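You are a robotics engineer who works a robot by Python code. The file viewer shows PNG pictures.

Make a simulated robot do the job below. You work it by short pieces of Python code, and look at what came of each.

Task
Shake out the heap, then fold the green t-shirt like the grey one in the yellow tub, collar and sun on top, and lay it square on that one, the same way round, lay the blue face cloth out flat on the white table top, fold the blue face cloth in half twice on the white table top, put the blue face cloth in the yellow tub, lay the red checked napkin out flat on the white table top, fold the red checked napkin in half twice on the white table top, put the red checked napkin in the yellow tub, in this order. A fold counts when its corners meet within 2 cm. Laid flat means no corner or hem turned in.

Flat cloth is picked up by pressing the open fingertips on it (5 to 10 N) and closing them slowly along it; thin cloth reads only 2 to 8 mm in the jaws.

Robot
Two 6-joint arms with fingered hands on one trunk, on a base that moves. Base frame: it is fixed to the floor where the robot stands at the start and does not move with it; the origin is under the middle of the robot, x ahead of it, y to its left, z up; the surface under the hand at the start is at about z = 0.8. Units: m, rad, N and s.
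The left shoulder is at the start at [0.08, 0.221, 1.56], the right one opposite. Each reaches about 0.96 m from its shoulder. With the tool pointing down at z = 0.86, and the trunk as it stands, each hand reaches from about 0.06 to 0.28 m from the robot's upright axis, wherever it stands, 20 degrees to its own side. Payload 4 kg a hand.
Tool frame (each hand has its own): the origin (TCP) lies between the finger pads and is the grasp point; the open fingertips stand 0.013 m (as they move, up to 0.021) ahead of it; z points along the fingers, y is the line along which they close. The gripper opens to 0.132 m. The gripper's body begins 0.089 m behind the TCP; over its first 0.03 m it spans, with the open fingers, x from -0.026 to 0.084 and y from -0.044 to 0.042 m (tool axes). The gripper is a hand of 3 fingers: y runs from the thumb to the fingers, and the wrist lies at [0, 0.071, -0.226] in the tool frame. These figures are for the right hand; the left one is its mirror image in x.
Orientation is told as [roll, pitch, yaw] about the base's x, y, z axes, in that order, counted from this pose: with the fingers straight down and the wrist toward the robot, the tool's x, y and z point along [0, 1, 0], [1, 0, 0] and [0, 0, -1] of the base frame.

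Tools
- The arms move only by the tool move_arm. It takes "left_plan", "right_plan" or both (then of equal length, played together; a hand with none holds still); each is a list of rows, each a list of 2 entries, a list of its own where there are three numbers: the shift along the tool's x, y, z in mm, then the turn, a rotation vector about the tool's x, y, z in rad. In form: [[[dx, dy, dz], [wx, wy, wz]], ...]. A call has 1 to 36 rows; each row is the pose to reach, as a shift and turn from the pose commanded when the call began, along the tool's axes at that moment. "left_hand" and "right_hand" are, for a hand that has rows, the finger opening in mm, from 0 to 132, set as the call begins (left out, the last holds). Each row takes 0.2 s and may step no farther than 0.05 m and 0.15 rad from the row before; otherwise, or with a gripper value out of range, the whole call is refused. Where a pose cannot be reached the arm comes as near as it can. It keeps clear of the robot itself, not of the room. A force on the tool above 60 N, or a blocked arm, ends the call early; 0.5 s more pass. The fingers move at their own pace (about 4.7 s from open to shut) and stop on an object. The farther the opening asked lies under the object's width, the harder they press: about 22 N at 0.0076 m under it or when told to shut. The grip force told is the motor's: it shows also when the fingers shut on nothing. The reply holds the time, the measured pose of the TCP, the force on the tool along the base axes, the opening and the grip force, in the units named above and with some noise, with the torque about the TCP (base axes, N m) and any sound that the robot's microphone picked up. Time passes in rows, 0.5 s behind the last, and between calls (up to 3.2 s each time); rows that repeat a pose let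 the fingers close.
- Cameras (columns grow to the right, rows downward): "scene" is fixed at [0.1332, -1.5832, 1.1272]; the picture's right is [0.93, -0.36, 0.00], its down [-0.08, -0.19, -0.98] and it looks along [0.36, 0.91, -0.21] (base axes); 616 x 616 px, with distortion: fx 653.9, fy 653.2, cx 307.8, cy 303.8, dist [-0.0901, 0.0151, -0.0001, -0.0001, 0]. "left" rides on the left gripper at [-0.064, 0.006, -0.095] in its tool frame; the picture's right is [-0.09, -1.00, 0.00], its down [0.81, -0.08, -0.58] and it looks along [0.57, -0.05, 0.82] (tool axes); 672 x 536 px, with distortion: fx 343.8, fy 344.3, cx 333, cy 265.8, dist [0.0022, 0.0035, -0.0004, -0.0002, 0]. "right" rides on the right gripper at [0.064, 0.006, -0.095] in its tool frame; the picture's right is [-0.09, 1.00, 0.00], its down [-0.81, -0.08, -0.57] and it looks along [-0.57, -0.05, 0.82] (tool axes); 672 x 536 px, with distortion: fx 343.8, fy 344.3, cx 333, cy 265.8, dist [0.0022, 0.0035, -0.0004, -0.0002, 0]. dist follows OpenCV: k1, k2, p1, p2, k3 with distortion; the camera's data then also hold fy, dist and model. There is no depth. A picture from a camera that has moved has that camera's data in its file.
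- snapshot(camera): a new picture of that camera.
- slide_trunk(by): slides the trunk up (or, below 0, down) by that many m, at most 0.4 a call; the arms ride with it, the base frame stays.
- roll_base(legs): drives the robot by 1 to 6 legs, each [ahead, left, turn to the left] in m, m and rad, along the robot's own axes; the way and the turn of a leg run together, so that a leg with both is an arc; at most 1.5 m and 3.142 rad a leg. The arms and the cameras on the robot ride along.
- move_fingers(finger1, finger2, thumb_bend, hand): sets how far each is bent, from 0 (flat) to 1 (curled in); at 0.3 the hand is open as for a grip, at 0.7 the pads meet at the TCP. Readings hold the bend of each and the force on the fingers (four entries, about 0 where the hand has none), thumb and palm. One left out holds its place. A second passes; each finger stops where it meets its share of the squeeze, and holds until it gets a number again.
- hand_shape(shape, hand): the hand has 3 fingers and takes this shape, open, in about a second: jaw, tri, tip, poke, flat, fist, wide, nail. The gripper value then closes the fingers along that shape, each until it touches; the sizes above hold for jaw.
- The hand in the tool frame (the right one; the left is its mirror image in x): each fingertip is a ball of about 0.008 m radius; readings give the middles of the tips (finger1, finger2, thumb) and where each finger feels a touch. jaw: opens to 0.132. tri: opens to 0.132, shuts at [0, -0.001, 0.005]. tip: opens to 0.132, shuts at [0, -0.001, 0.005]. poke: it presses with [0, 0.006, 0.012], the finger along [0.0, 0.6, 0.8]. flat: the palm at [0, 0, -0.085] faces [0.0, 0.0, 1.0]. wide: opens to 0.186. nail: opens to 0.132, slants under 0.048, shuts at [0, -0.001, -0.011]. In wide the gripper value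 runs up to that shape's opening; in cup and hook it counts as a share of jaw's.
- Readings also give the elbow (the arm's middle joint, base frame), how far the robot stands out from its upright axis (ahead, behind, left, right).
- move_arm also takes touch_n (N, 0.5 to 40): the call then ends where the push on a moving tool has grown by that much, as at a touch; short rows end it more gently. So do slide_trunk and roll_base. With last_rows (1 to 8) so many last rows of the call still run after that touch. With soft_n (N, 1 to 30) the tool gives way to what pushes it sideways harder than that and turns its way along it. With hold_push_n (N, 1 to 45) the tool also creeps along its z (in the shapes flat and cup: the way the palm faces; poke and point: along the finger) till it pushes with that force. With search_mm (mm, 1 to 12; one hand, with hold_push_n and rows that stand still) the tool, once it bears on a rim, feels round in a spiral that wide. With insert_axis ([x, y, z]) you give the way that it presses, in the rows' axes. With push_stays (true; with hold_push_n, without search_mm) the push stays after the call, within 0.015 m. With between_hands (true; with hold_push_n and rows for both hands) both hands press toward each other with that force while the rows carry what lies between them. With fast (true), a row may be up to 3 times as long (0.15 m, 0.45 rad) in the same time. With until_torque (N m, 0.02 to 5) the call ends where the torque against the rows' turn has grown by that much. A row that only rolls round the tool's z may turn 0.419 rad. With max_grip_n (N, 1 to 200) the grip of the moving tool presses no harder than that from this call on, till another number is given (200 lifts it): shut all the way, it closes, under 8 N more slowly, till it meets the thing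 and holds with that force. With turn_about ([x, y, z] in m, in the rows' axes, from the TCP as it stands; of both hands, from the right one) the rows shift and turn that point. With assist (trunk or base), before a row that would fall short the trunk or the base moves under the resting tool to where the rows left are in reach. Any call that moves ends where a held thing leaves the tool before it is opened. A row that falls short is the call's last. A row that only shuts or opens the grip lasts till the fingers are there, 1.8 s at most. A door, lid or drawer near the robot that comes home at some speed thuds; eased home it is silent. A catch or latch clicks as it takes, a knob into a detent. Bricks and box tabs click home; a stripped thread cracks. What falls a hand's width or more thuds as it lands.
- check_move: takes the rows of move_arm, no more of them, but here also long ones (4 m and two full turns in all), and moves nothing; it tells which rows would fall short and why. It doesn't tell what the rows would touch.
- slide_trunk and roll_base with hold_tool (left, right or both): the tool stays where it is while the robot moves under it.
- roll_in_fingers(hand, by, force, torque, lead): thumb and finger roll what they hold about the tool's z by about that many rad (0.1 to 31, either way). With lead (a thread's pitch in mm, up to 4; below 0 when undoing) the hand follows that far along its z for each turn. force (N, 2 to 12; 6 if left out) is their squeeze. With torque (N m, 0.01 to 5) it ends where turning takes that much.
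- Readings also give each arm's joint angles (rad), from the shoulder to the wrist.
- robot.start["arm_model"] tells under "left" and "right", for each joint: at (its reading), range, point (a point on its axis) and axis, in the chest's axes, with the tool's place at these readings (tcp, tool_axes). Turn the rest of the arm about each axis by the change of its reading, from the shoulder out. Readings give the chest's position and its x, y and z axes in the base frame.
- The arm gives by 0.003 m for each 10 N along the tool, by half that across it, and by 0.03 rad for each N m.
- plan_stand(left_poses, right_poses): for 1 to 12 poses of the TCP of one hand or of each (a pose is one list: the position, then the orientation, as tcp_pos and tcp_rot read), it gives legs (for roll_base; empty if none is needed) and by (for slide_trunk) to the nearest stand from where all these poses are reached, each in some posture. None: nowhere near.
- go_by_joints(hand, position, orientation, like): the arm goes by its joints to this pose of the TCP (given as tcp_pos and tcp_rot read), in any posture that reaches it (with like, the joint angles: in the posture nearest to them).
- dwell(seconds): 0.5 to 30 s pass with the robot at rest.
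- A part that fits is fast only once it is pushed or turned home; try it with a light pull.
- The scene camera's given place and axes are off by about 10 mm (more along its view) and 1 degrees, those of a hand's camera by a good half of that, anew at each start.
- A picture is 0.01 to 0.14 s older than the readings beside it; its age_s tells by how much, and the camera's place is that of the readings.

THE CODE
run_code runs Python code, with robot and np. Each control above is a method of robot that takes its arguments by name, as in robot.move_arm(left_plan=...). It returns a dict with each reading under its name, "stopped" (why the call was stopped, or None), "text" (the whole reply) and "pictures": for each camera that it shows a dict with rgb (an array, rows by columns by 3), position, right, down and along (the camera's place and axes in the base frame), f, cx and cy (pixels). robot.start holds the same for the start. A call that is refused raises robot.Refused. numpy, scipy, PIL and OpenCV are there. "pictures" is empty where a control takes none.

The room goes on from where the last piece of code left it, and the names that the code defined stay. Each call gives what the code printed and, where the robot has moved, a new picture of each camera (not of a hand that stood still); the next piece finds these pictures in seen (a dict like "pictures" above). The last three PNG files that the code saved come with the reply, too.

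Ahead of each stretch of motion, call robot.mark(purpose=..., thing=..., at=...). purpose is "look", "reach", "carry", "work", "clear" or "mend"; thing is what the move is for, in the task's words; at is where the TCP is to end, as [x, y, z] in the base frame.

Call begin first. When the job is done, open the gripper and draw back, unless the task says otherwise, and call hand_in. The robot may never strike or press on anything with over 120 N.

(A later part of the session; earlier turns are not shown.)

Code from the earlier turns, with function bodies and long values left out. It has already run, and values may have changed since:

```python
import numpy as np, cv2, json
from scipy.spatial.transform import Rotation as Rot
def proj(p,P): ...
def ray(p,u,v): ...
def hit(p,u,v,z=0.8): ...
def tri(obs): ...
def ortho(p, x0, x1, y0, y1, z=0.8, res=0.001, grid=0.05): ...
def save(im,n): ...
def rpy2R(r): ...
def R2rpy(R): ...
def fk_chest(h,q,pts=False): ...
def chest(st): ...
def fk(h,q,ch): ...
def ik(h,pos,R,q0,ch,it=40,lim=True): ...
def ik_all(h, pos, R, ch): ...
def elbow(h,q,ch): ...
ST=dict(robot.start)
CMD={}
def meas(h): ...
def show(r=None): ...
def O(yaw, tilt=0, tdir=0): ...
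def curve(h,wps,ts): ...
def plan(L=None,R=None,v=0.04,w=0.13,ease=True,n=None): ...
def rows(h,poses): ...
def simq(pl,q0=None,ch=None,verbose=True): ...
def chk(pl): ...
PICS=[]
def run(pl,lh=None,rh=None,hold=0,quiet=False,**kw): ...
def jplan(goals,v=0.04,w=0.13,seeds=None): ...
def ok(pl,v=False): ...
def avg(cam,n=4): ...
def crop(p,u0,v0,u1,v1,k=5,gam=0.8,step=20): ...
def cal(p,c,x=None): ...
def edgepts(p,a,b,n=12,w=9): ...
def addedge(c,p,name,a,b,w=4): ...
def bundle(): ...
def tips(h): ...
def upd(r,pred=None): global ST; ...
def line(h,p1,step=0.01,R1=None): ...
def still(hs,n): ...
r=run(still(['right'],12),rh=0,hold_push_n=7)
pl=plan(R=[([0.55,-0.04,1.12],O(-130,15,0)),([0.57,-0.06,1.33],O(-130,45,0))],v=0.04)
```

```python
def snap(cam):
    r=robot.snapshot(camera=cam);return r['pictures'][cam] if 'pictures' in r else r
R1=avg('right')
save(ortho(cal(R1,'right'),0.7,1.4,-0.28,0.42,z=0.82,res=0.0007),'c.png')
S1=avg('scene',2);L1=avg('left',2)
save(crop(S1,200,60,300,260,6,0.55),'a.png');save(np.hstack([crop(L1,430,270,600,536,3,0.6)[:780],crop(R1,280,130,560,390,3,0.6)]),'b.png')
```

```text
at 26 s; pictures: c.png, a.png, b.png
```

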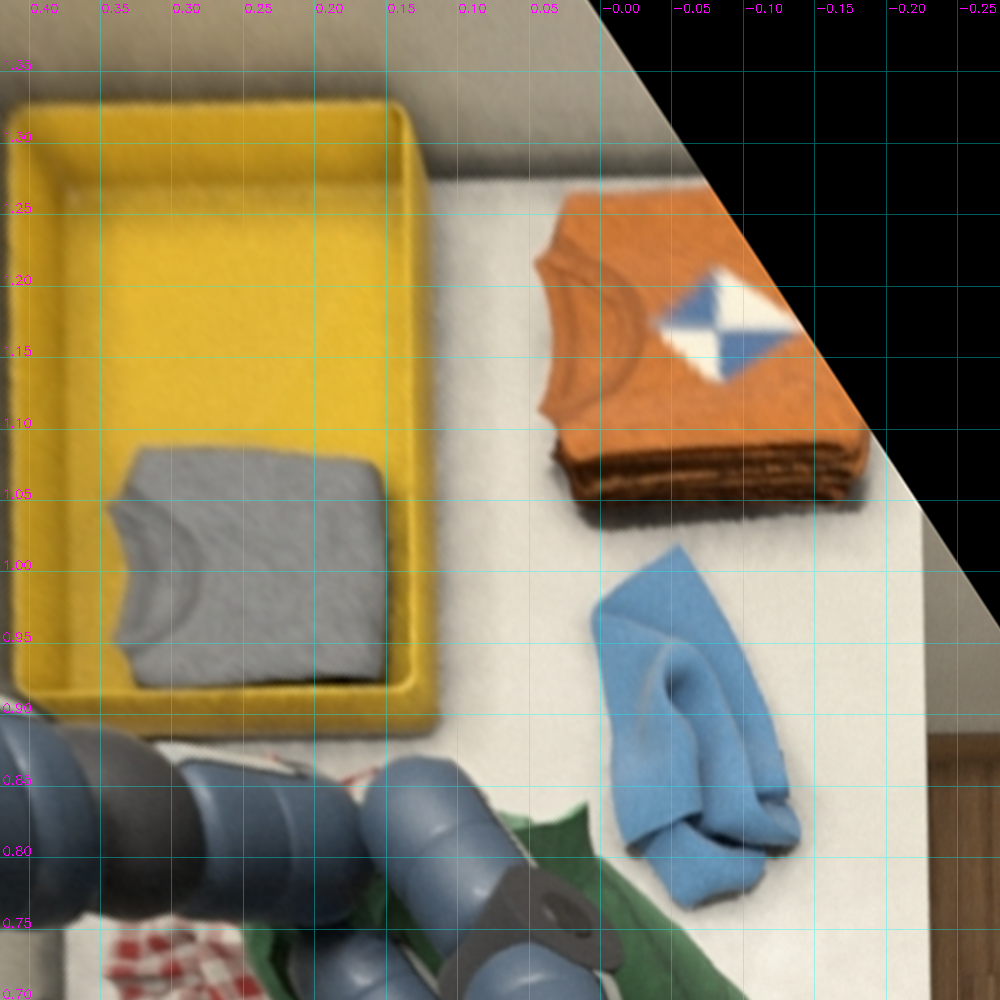

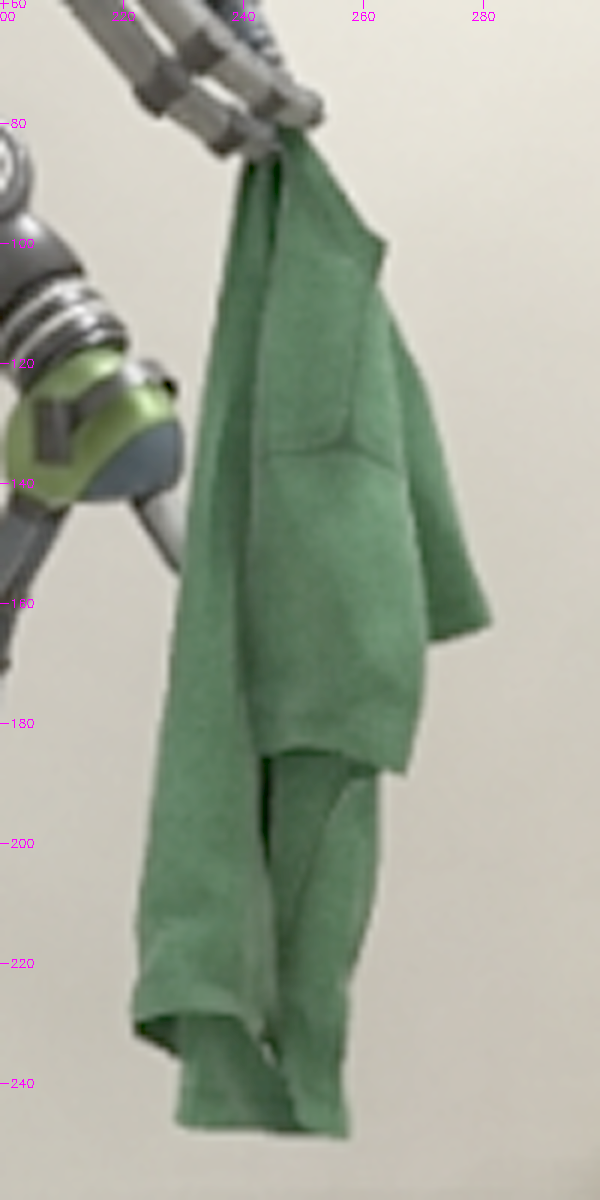

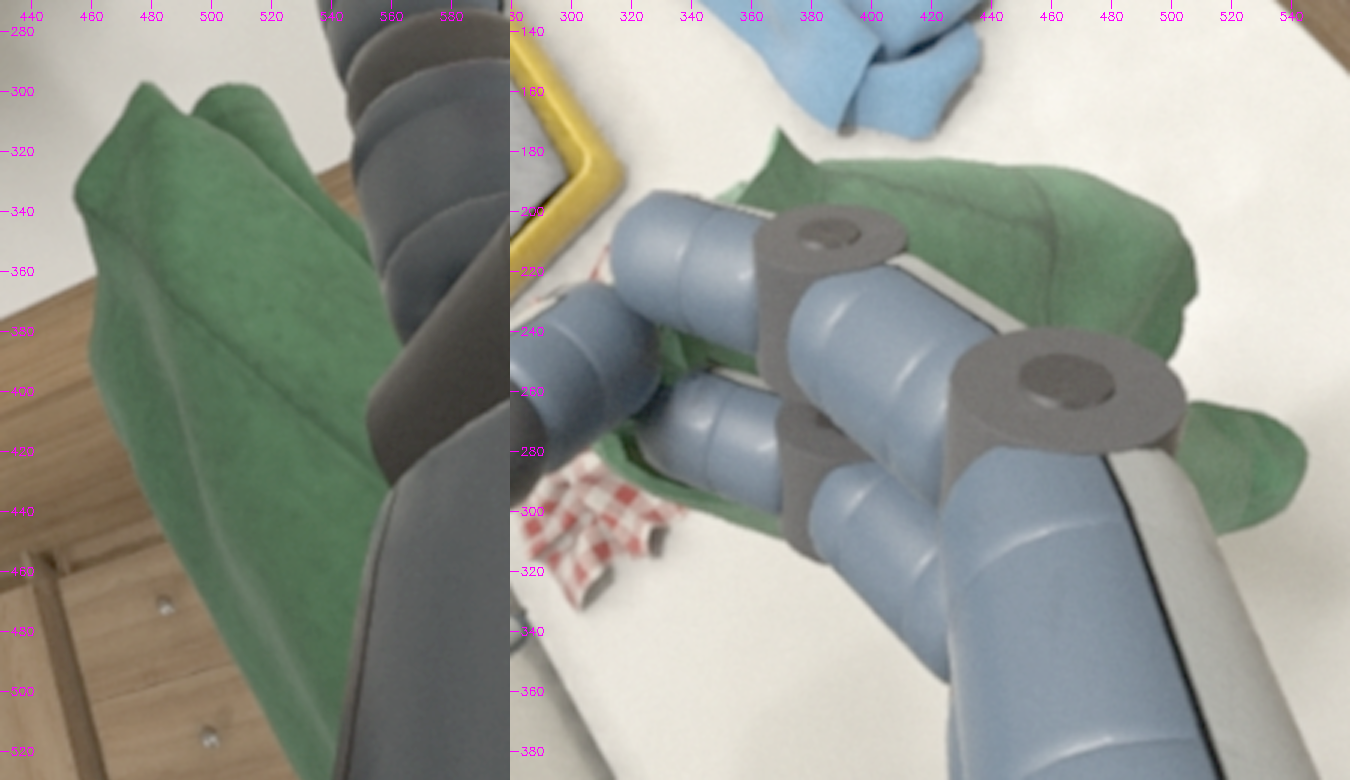

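```python
Rr=Rot.from_euler('z',75,degrees=True).as_matrix()@CMD['right'][1]
Rl=O(180-48+90-90,0)  # placeholder
def H_(az,el,side):
    # fingers point to azimuth az, el deg below level; thumb on the far/outer side; closing line level
    a=np.radians(az);e=np.radians(el);z=np.array([np.cos(a)*np.cos(e),np.sin(a)*np.cos(e),-np.sin(e)])
    y=np.array([np.sin(a),-np.cos(a),0])*(1 if side=='left' else -1)
    return np.array([np.cross(y,z),y,z]).T
print(np.degrees(R2rpy(H_(-50,90,'left'))),np.degrees(R2rpy(H_(50,90,'right'))))
pl=plan(L=[([0.47,0.10,1.19],H_(-55,15,'left'))],R=[([0.60,-0.08,1.33],Rr)],w=0.10)
print(ok(pl,True))
```

```text
[   0.    0. -140.] [-1.27222187e-14  0.00000000e+00  1.40000000e+02]
left 20 rows err 0.0767 0.839 elbow z 1.18 jump 0.07 qmin [ 0.12 -0.41  0.    1.86  0.55 -1.56  2.41] qmax [ 0.26  0.2   0.    2.29  0.86 -0.65  3.  ]
right 20 rows err 0.0046 0.021 elbow z 1.20 jump 0.12 qmin [-0.31  0.16  0.    1.66  0.26 -2.01  1.63] qmax [ 0.11  0.59  0.    2.39  1.61 -1.25  2.4 ]
left hand would fall short: row 10, 11, 12, 13, 14, 15, 16, 17, 18, 19, 20 (row 10: joint 6 at its end (1 is at the shoulder); short by 0.003 m and 0.035 rad; another posture of the arm reaches the last pose; with assist the robot looks for a place from which the rows are in reach)
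left fingertips at the last pose, as now bent (base frame): [[0.41, 0.056, 1.177], [0.414, 0.051, 1.2], [0.534, 0.14, 1.189]]
right fingertips at the last pose, as now bent (base frame): [[0.613, -0.075, 1.331], [0.595, -0.086, 1.319], [0.597, -0.074, 1.33]]
left 20 rows err 0.0767 0.839 elbow z 1.18 jump 0.07 qmin [ 0.12 -0.41  0.    1.86  0.55 -1.56  2.41] qmax [ 0.26  0.2   0.    2.29  0.86 -0.65  3.  ]
right 20 rows err 0.0046 0.021 elbow z 1.20 jump 0.12 qmin [-0.31  0.16  0.    1.66  0.26 -2.01  1.63] qmax [ 0.11  0.59  0.    2.39  1.61 -1.25  2.4 ]
False
at 26 s; pictures: scene
```

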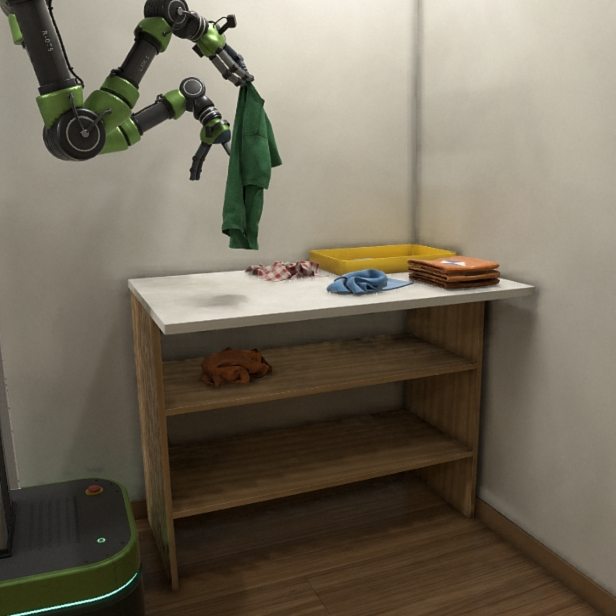

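```python
pl=plan(R=[([0.69,-0.01,1.27],O(-130,42,0)),([0.70,0.0,1.19],O(-130,40,0)),([0.58,0.0,1.0],O(-130,30,0)),([0.46,0.0,0.88],O(-130,20,0)),([0.385,0.0,0.835],O(-128,12,0))],v=0.03)
if ok(pl,True):
    robot.mark(purpose='work',thing='green t-shirt (shake out)',at=[0.385,0.0,0.835])
    run(pl)
    L2=avg('left',3);save(ortho(cal(L2,'left'),0.28,0.85,-0.27,0.3,res=0.0006),'a.png')
```

```text
right 26 rows err 0.0002 0.000 elbow z 1.18 jump 0.10 qmin [-0.65 -0.21  0.    1.48  0.17 -1.23  2.35] qmax [-0.33  0.35  0.    2.35  0.27 -0.42  2.69]
t 31.7 stopped: None base [0.0014, -0.001, -0.001] H 1.5602
  left [0.5583, 0.2195, 1.101] [1.000e-01 2.000e-01 1.352e+02] F [0.1, 0.1, 0.3] gap 0.1319 gf 0.0 [0.0, 0.0, 0.1, 0.1, 0.1, 0.0] q [ 0.11  0.19  0.    1.87  0.53 -1.58  2.38]
  right [0.3858, 0.0004, 0.8345] [   9.5    7.4 -127.7] F [0.2, -0.3, 0.3] gap 0.0 gf 22.5 [0.0, 0.0, 0.0, 0.0, 0.1, 0.0] q [-0.66 -0.22  0.    1.48  0.15 -0.43  2.73]
at 32 s; pictures: scene, right, a.png
```

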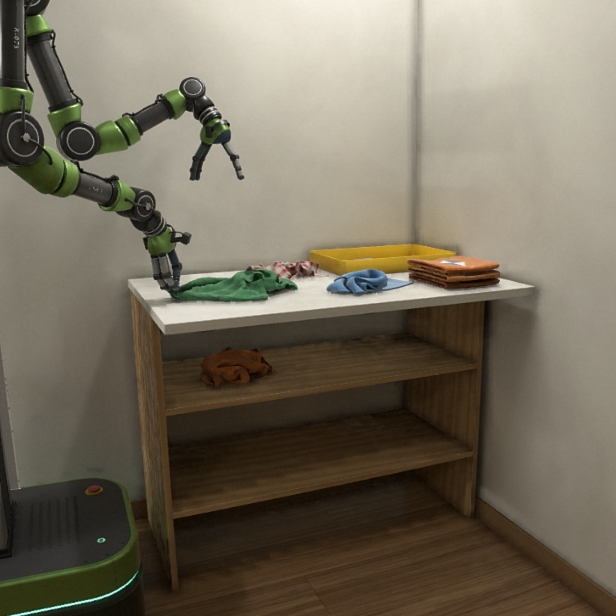

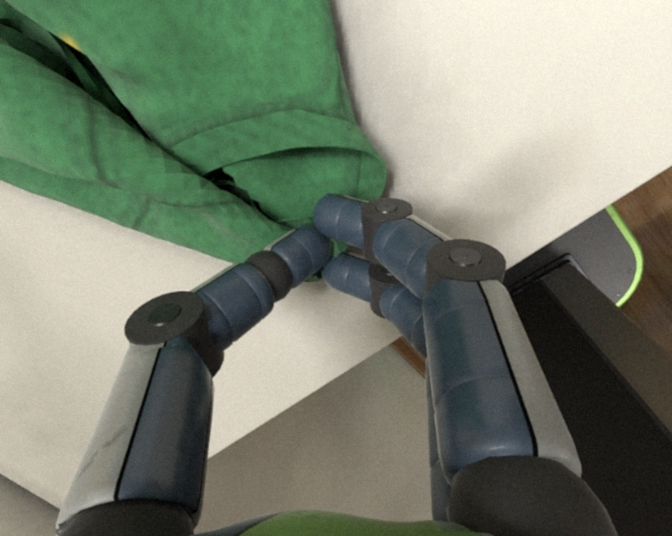

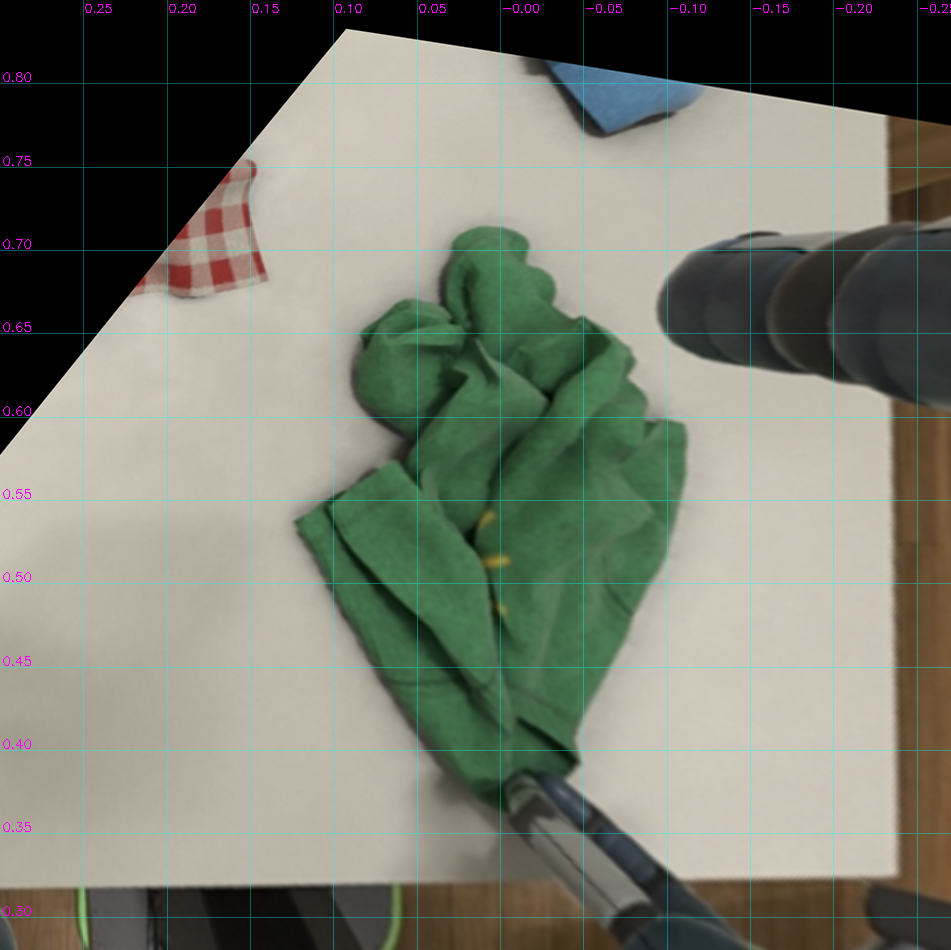

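```python
R2=avg('right',3)
save(crop(R2,0,0,400,290,3,0.65),'a.png')
save(np.hstack([ortho(cal(p,c),0.34,0.62,-0.13,0.15,z=0.815,res=0.0004) for p,c in((L2,'left'),(R2,'right'))]),'b.png')
save(crop(L2,280,150,540,370,4,0.65),'c.png')
```

```text
at 32 s; pictures: a.png, b.png, c.png
```

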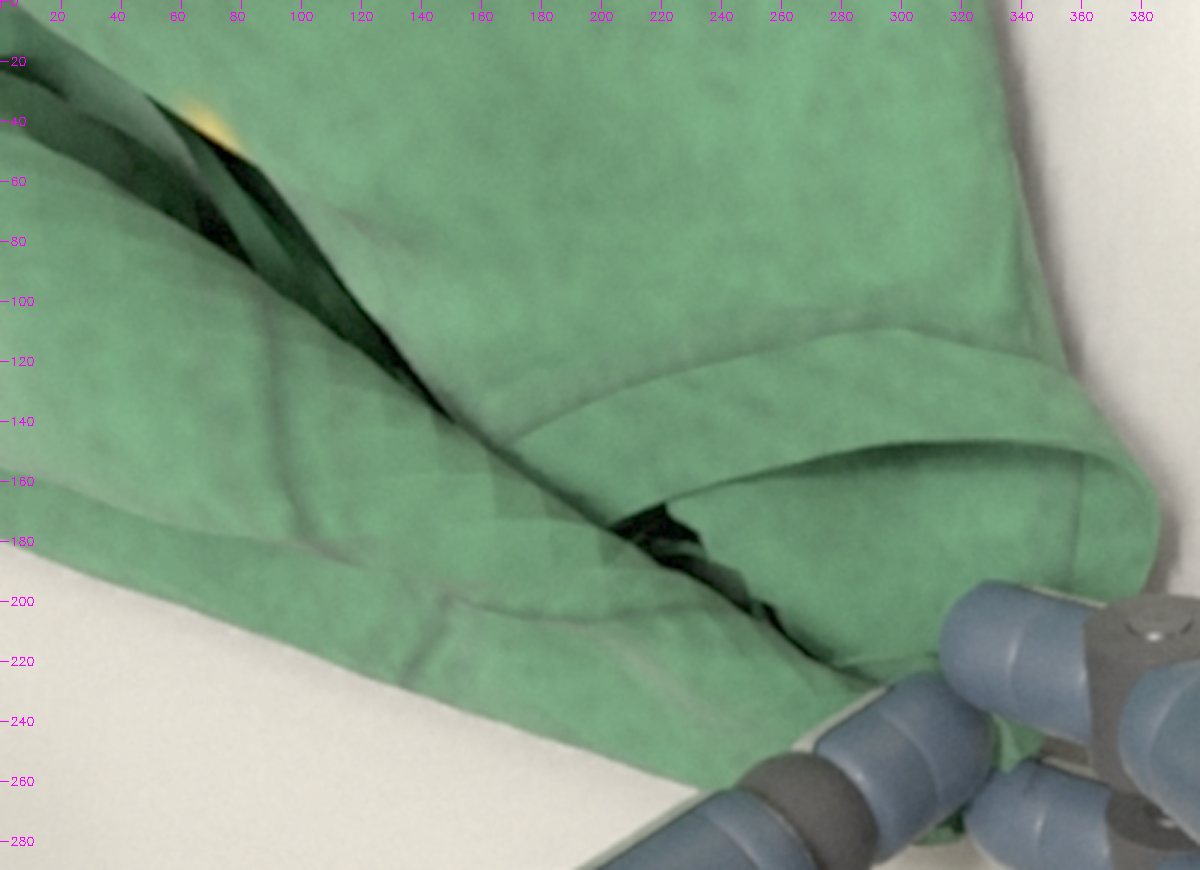

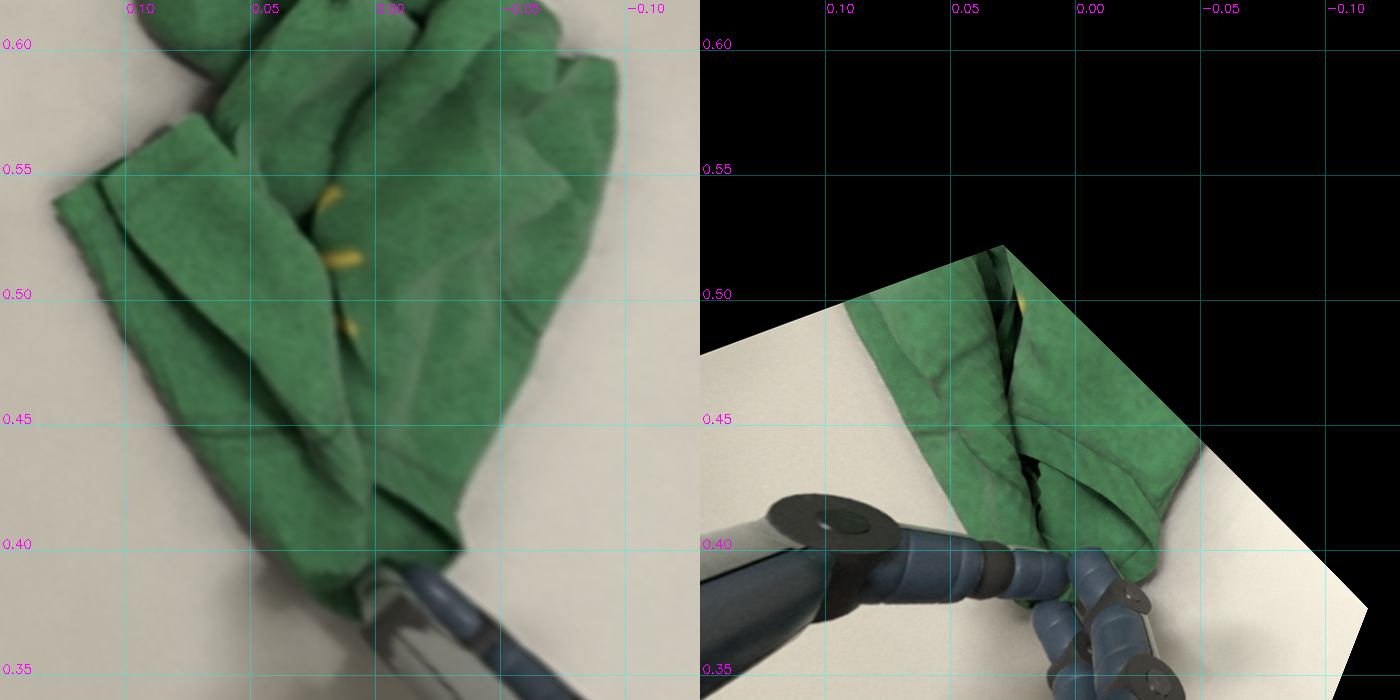

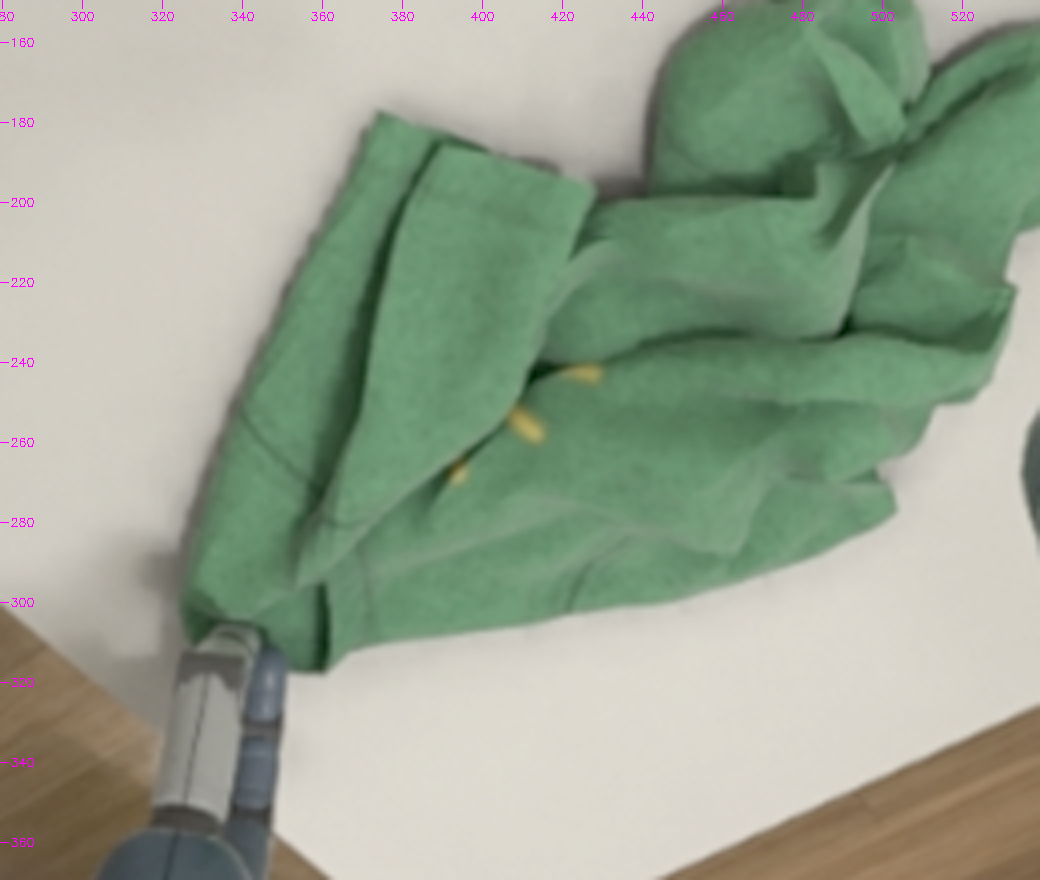

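```python
def lead(pl,n): return {h:[CMD[h]]*n+list(p) for h,p in pl.items()}
pl=plan(L=[([0.52,0.17,1.02],O(130)),([0.45,0.057,0.875],O(120))],R=[([0.40,-0.02,0.885],O(-124,8,0)),([0.486,-0.062,0.875],O(-112))],v=0.035)
pl['right']=[CMD['right']]*3+pl['right'];pl['left']=pl['left']+[pl['left'][-1]]*3
pl['left']=[CMD['left']]*3+pl['left'][:-3]
if ok(pl,True):
    robot.mark(purpose='reach',thing='green t-shirt shoulders',at=[0.486,-0.062,0.815])
    run(pl,lh=30,rh=30,hold=5)
    L3=avg('left',2);R3=avg('right',2)
    save(np.hstack([ortho(cal(p,c),0.36,0.6,-0.13,0.13,z=0.812,res=0.0004) for p,c in((L3,'left'),(R3,'right'))]),'b.png')
```

```text
left 14 rows err 0.0002 0.000 elbow z 1.18 jump 0.07 qmin [-0.3  -0.05  0.    1.49  0.53 -1.57  2.18] qmax [ 0.11  0.2   0.    1.85  0.56 -0.97  2.38]
right 14 rows err 0.0000 0.000 elbow z 1.18 jump 0.10 qmin [-0.65 -0.23  0.    1.36  0.17 -1.07  1.98] qmax [-0.24  0.06  0.    1.65  0.64 -0.43  2.71]
t 37.4 stopped: None base [0.0014, -0.001, -0.001] H 1.5602
  left [0.45, 0.0571, 0.8749] [  0.   -0.2 119.9] F [0.2, -0.1, 0.5] gap 0.0299 gf 0.0 [0.0, 0.0, 0.0, 0.0, 0.0, 0.1] q [-0.3  -0.06  0.    1.5   0.56 -0.97  2.18]
  right [0.4859, -0.062, 0.8748] [   0.     0.  -112.1] F [-0.3, 0.0, -0.1] gap 0.0313 gf 0.2 [0.1, 0.0, 0.1, 0.1, 0.1, 0.0] q [-0.24  0.05  0.    1.38  0.64 -1.06  1.99]
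at 37 s; pictures: scene, right, left, b.png
```

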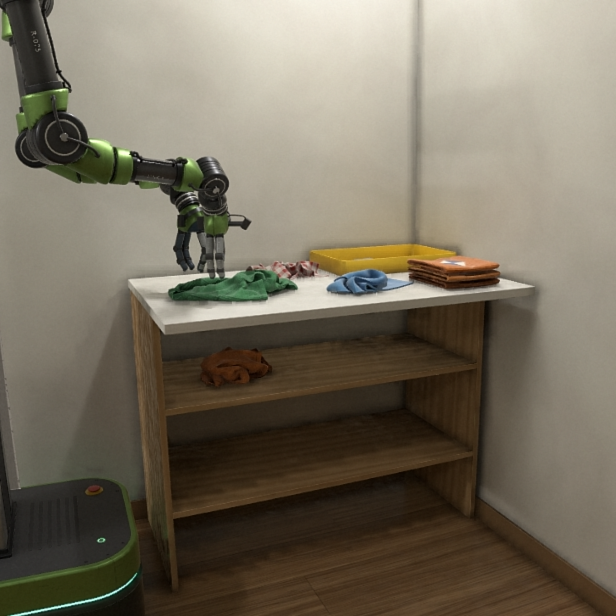

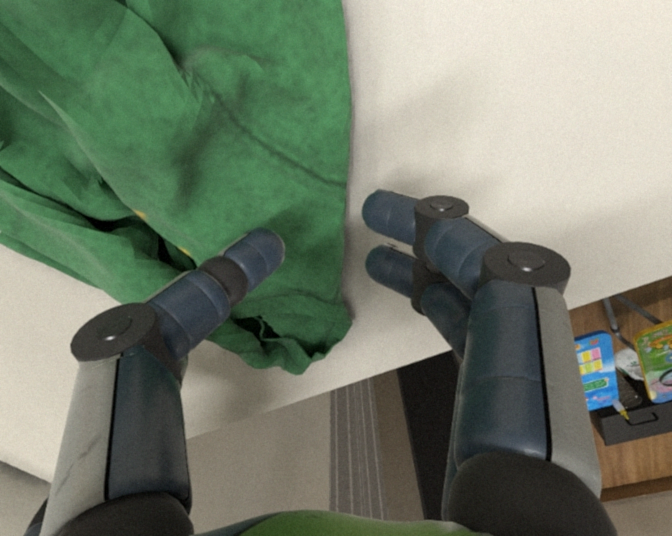

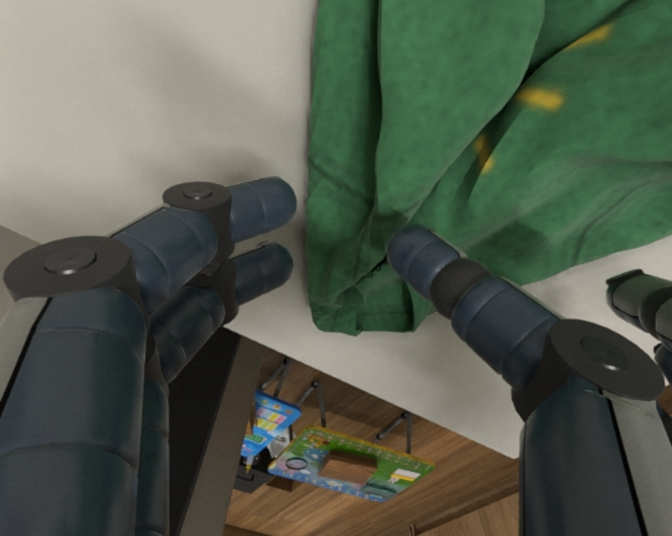

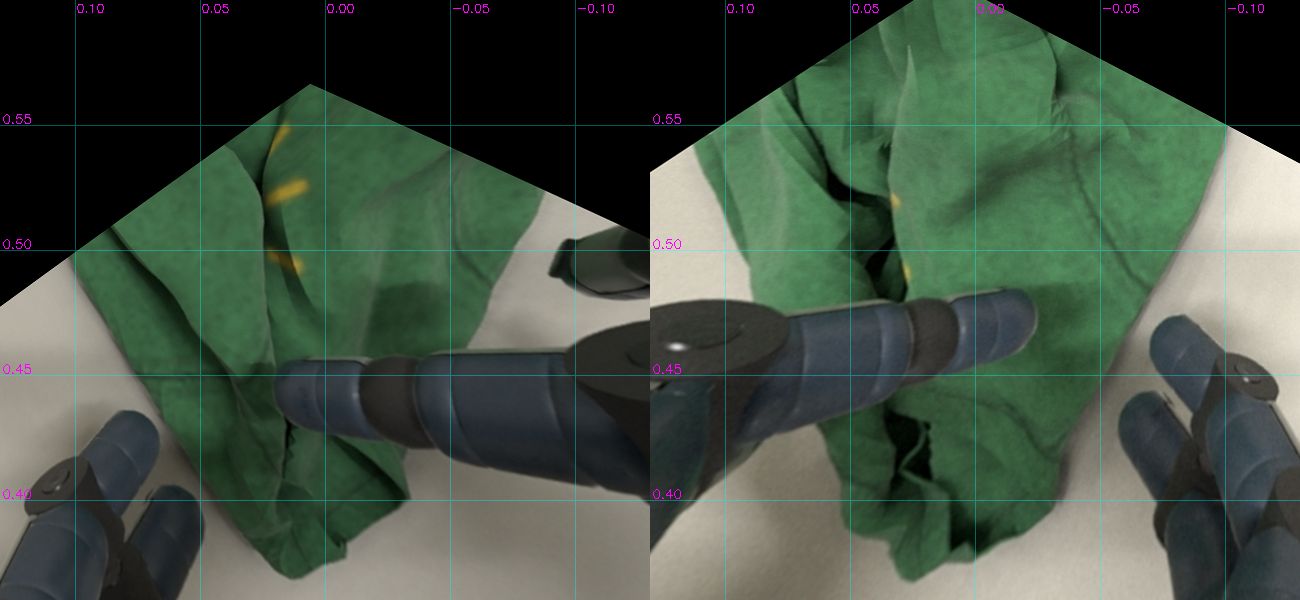

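```python
robot.mark(purpose='reach',thing='green t-shirt shoulders',at=[0.489,-0.055,0.815])
pl=plan(L=[([0.455,0.058,0.84],None),([0.455,0.058,0.819],None)],R=[([0.489,-0.055,0.84],None),([0.489,-0.055,0.819],None)],v=0.015)
run(pl)
r=run(still(['left','right'],3),hold_push_n=7);print(r['text'].split('chest axes')[1])
```

```text
t 39.2 stopped: None base [0.0014, -0.001, -0.001] H 1.5602
  left [0.4551, 0.0576, 0.8192] [-1.000e-01 -1.000e-01  1.199e+02] F [0.0, -0.2, 1.3] gap 0.0299 gf 0.0 [0.0, 0.1, 0.1, 0.1, 0.0, 0.0] q [-0.3   0.    0.    1.26  0.64 -0.82  2.05]
  right [0.4891, -0.0545, 0.8197] [   0.     0.  -112.1] F [0.4, -0.4, 1.1] gap 0.0313 gf 0.1 [0.0, 0.0, 0.0, 0.0, 0.0, 0.0] q [-0.26  0.12  0.    1.12  0.71 -0.91  1.86]
t 40.5 stopped: None base [0.0014, -0.001, -0.001] H 1.5604
  left [0.4549, 0.0581, 0.8175] [-1.000e-01  1.000e-01  1.199e+02] F [0.1, -0.2, 3.9] gap 0.0308 gf 0.1 [0.1, 0.0, 0.0, 0.1, 0.0, 0.1] q [-0.29  0.    0.    1.25  0.65 -0.82  2.04]
  right [0.4894, -0.0543, 0.8162] [ 1.000e-01  4.000e-01 -1.121e+02] F [-1.8, 0.4, 9.2] gap 0.0308 gf 0.0 [0.1, 0.0, 0.0, 0.1, 0.0, 0.1] q [-0.26  0.13  0.    1.1   0.73 -0.9   1.84]
: [[1.0, 0.0, -0.0008], [0.0, 1.0, -0.0002], [0.0008, 0.0002, 1.0]]
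at 40 s; pictures: scene, right, left
```

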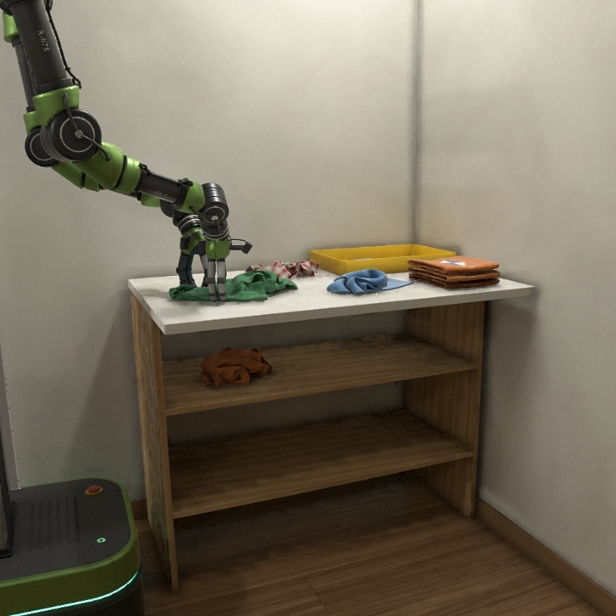

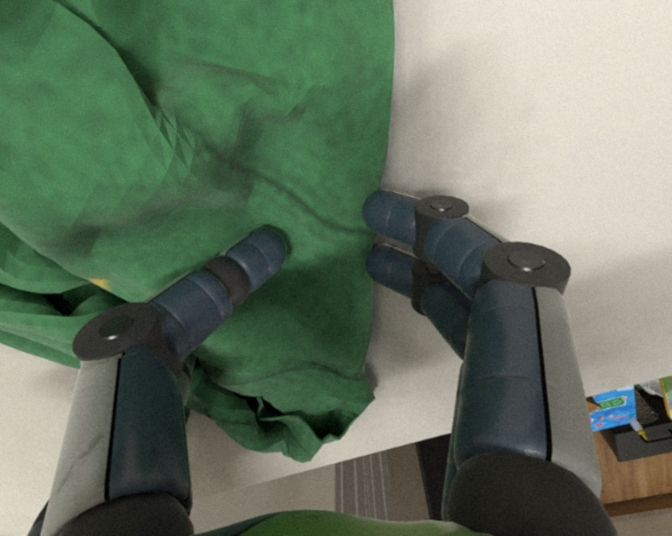

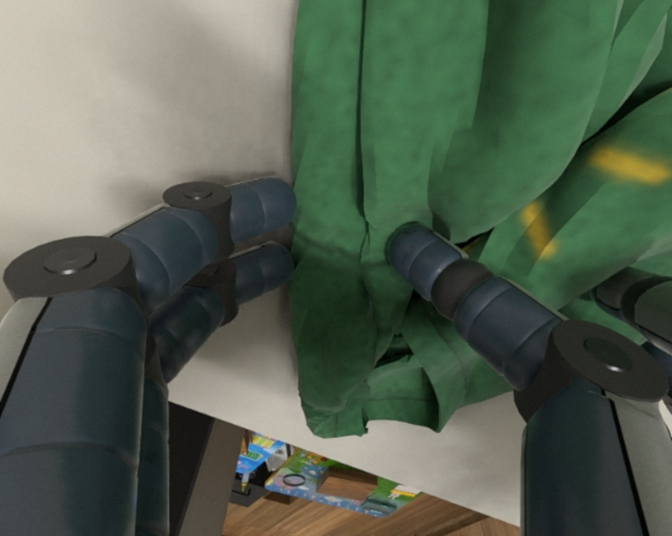

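```python
r=run(still(['left','right'],8),lh=0,rh=0,hold_push_n=7)
Pp=PICS[-1];save(np.hstack([Pp['left']['rgb'],Pp['right']['rgb']]),'a.png')
robot.mark(purpose='work',thing='green t-shirt (shake out)',at=[0.5,-0.1,0.97])
pl=plan(L=[([0.46,0.062,0.86],None),([0.50,0.10,0.97],O(135))],R=[([0.489,-0.06,0.86],None),([0.50,-0.10,0.97],O(-135))],v=0.025)
if ok(pl): run(pl)
```

```text
t 44.0 stopped: None base [0.0014, -0.001, -0.001] H 1.5603
  left [0.4555, 0.0576, 0.8155] [-2.000e-01  1.000e-01  1.199e+02] F [0.7, -0.7, 6.4] gap 0.0034 gf 22.4 [0.1, 0.0, 0.0, 0.1, 0.0, 0.1] q [-0.29  0.01  0.    1.24  0.65 -0.81  2.03]
  right [0.4899, -0.0546, 0.8158] [   0.2    0.2 -112.1] F [0.2, 0.6, 8.0] gap 0.0011 gf 21.8 [0.0, 0.0, 0.0, 0.1, 0.0, 0.1] q [-0.26  0.13  0.    1.1   0.72 -0.9   1.84]
Traceback (most recent call last):
  File "code23", line 3, in <module>
    Pp=PICS[-1];save(np.hstack([Pp['left']['rgb'],Pp['right']['rgb']]),'a.png')
                                ~~^^^^^^^^
KeyError: 'left'
at 44 s; pictures: scene, right, left
```

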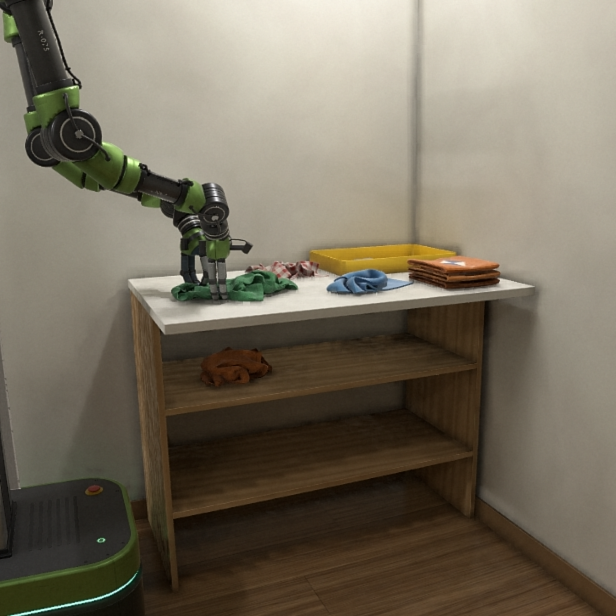

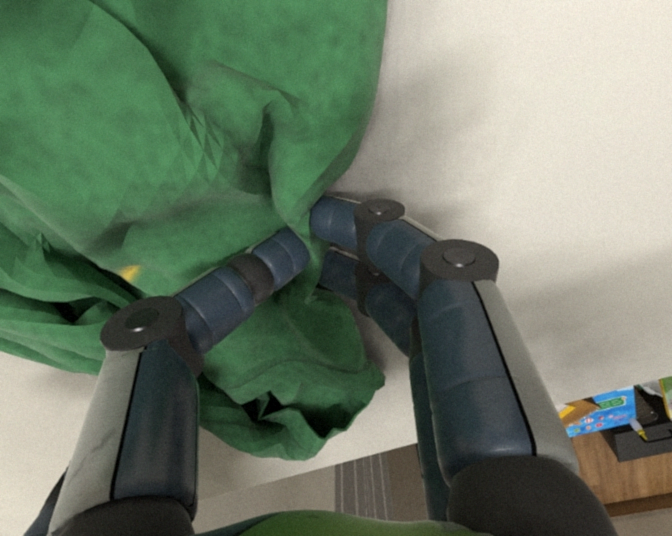

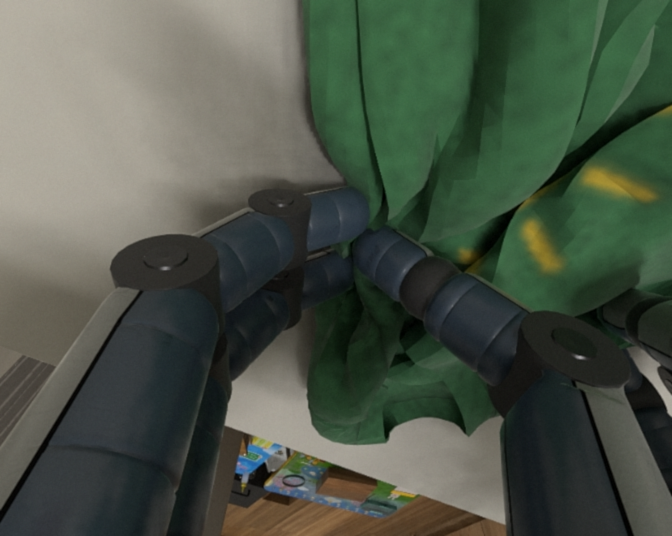

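```python
robot.mark(purpose='work',thing='green t-shirt (shake out)',at=[0.58,-0.095,1.27])
pl=plan(L=[([0.465,0.062,0.87],None),([0.52,0.085,1.05],O(135,10,0)),([0.58,0.095,1.27],O(140,35,0))],R=[([0.492,-0.06,0.87],None),([0.52,-0.085,1.05],O(-135,10,0)),([0.58,-0.095,1.27],O(-140,35,0))],v=0.035)
if ok(pl,True):
    run(pl,hold=2)
    S1=snap('scene');save(crop(S1,170,60,330,310,4,0.6),'a.png')
```

```text
left 16 rows err 0.0002 0.000 elbow z 1.18 jump 0.12 qmin [-0.28 -0.05  0.    1.27  0.22 -1.21  2.05] qmax [-0.23  0.12  0.    2.29  0.64 -0.85  2.58]
right 16 rows err 0.0002 0.000 elbow z 1.18 jump 0.14 qmin [-0.25 -0.03  0.    1.14  0.22 -1.21  1.87] qmax [-0.23  0.12  0.    2.29  0.7  -0.93  2.59]
t 48.2 stopped: None base [0.0014, -0.001, -0.001] H 1.5602
  left [0.5802, 0.0949, 1.2673] [-24.   25.8 134.2] F [-0.5, -1.0, 0.0] gap 0.0031 gf 21.8 [0.0, 0.0, 0.0, 0.1, 0.0, 0.0] q [-0.24  0.11  0.    2.31  0.22 -1.22  2.58]
  right [0.5809, -0.0941, 1.2671] [  24.1   25.7 -134. ] F [-0.9, -0.8, -2.0] gap 0.0007 gf 22.2 [0.1, 0.0, 0.1, 0.1, 0.0, 0.0] q [-0.24  0.11  0.    2.3   0.22 -1.22  2.58]
at 49 s; pictures: scene, right, left, a.png
```

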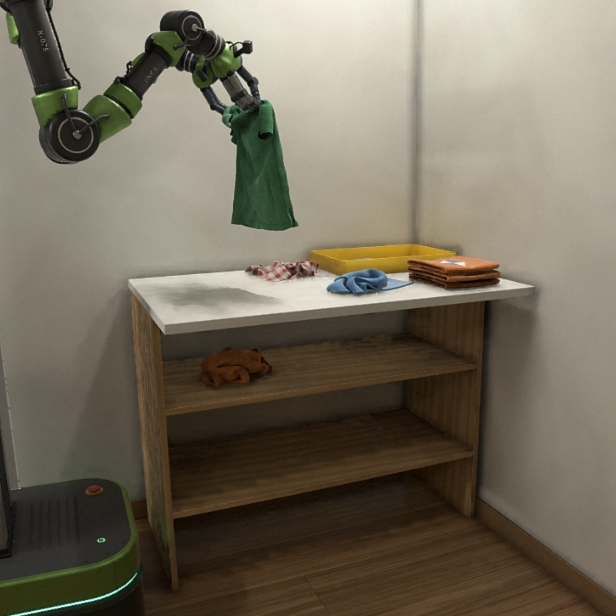

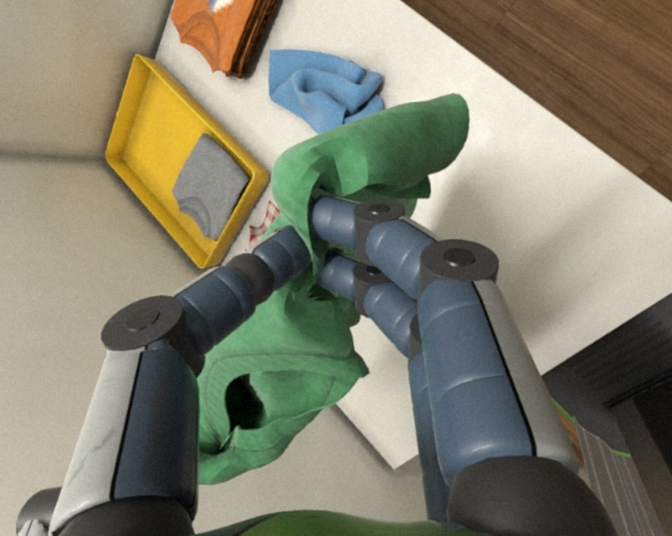

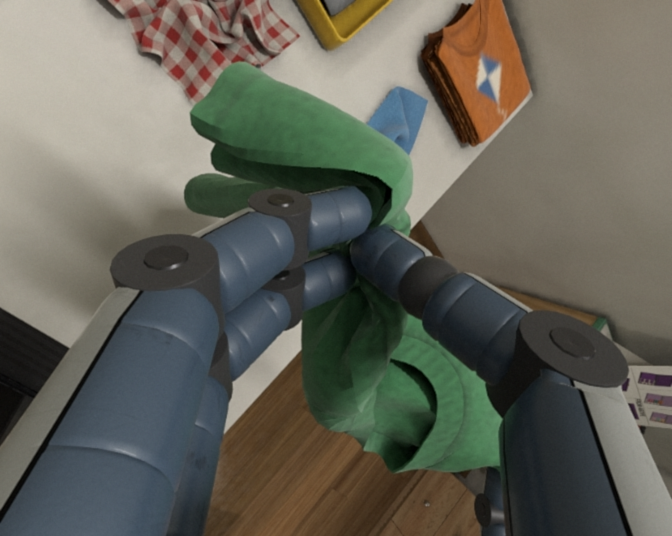

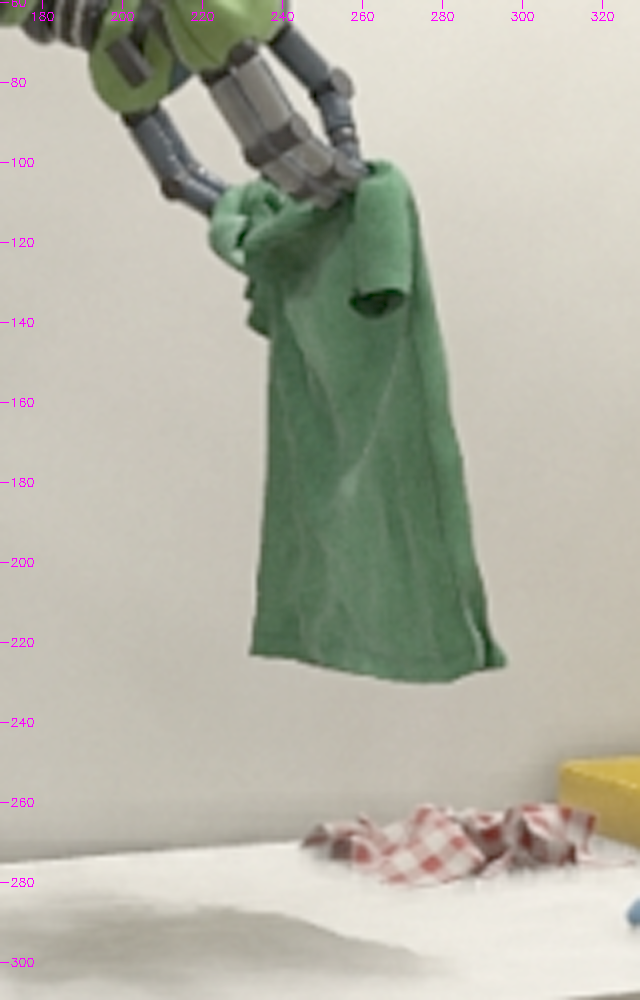

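```python
robot.mark(purpose='work',thing='green t-shirt (shake out)',at=[0.56,-0.115,1.24])
pl=plan(L=[([0.56,0.108,1.24],O(156,25,0))],R=[([0.56,-0.108,1.24],O(-156,25,0))],v=0.02,w=0.08)
if ok(pl,True):
    run(pl,hold=4)
    S1=snap('scene');save(crop(S1,170,60,330,310,4,0.6),'a.png')
```

```text
left 6 rows err 0.0000 0.000 elbow z 1.19 jump 0.08 qmin [-0.25  0.11  0.    2.28  0.04 -1.29  2.61] qmax [-0.24  0.12  0.    2.29  0.21 -1.22  2.92]
right 6 rows err 0.0001 0.000 elbow z 1.19 jump 0.08 qmin [-0.25  0.11  0.    2.28  0.04 -1.29  2.61] qmax [-0.24  0.12  0.    2.29  0.2  -1.22  2.92]
t 51.2 stopped: None base [0.0014, -0.001, -0.001] H 1.5602
  left [0.5611, 0.1078, 1.2393] [-10.8  22.7 154.1] F [-0.4, -1.1, -0.1] gap 0.0029 gf 22.3 [0.0, 0.0, 0.0, 0.0, 0.0, 0.0] q [-0.26  0.1   0.    2.3   0.03 -1.29  2.92]
  right [0.5604, -0.108, 1.2395] [  10.7   22.8 -153.8] F [-1.1, -0.8, -0.8] gap 0.0007 gf 21.8 [0.0, 0.0, 0.1, 0.0, 0.0, 0.0] q [-0.25  0.1   0.    2.3   0.04 -1.29  2.92]
at 52 s; pictures: scene, right, left, a.png
```

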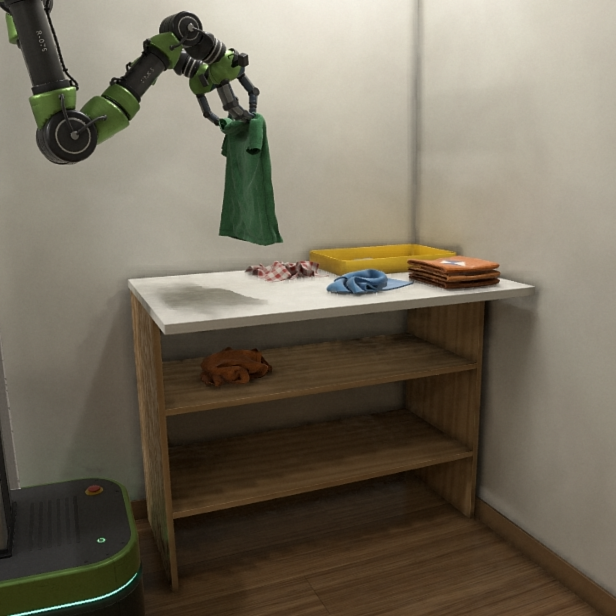

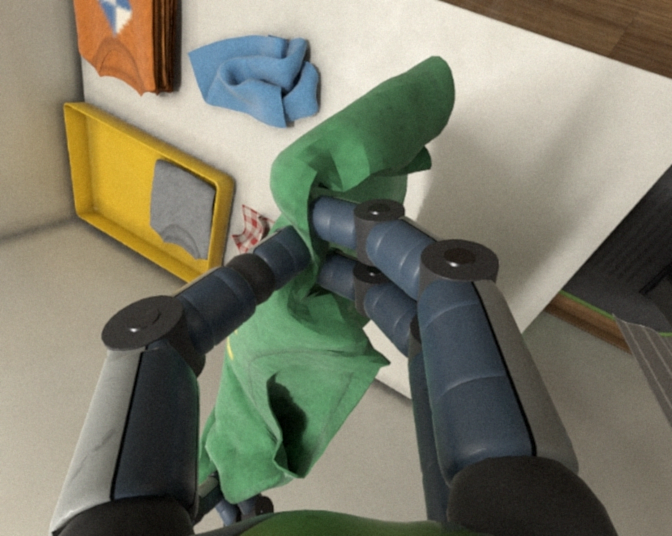

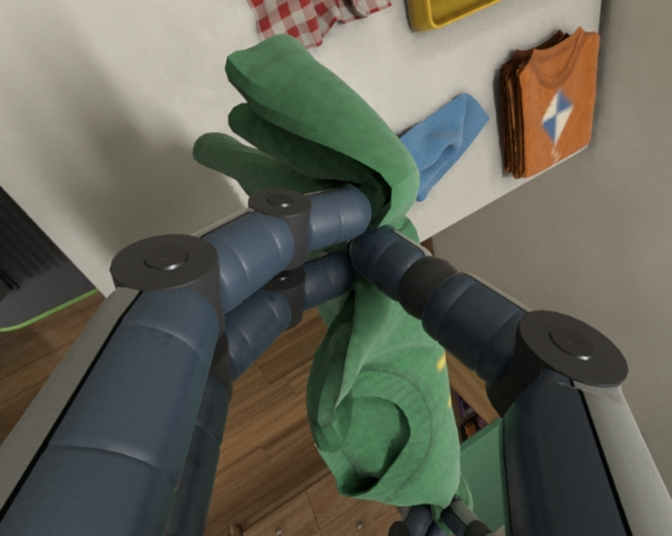

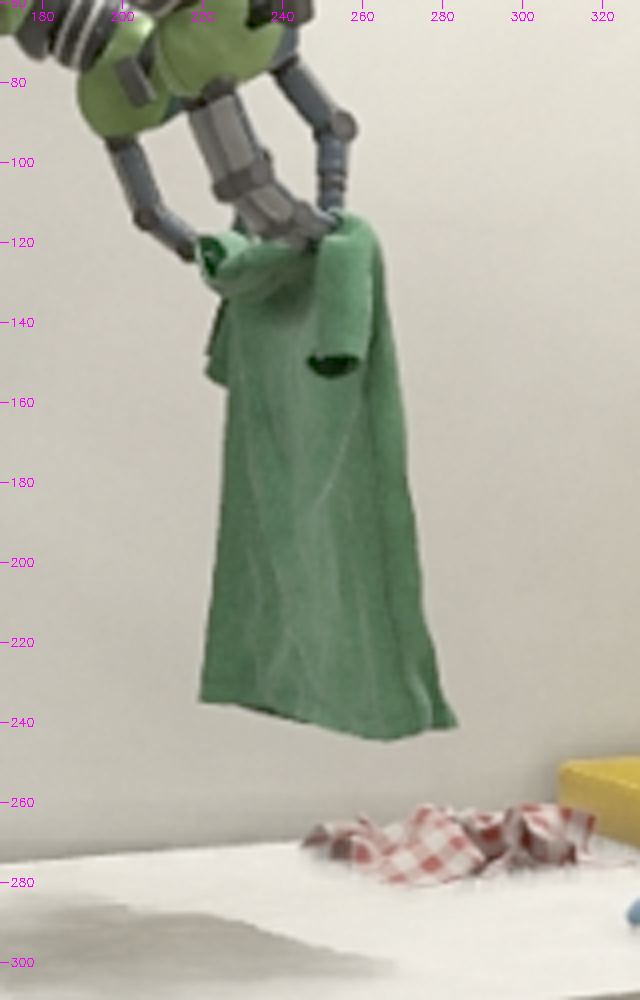

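```python
pl={'left':line('left',CMD['left'][0]+[0,0.012,0],0.002),'right':line('right',CMD['right'][0]+[0,-0.012,0],0.002)}
n=min(len(pl['left']),len(pl['right']));pl={h:p[:n] for h,p in pl.items()}
run(pl,touch_n=3,hold=2)
S1=snap('scene');save(crop(S1,170,60,330,310,4,0.6),'a.png')
```

```text
t 53.5 stopped: None base [0.0014, -0.001, -0.001] H 1.5602
  left [0.5607, 0.1193, 1.24] [-10.8  22.7 154.1] F [-0.6, -2.2, 0.2] gap 0.0029 gf 21.5 [0.0, 0.1, 0.0, 0.0, 0.1, 0.0] q [-0.22  0.1   0.    2.31  0.06 -1.29  2.9 ]
  right [0.5602, -0.1196, 1.2397] [  10.7   22.9 -153.8] F [-0.7, -0.2, -0.7] gap 0.0007 gf 21.8 [0.0, 0.0, 0.0, 0.0, 0.0, 0.1] q [-0.22  0.09  0.    2.31  0.08 -1.29  2.89]
at 54 s; pictures: scene, right, left, a.png
```

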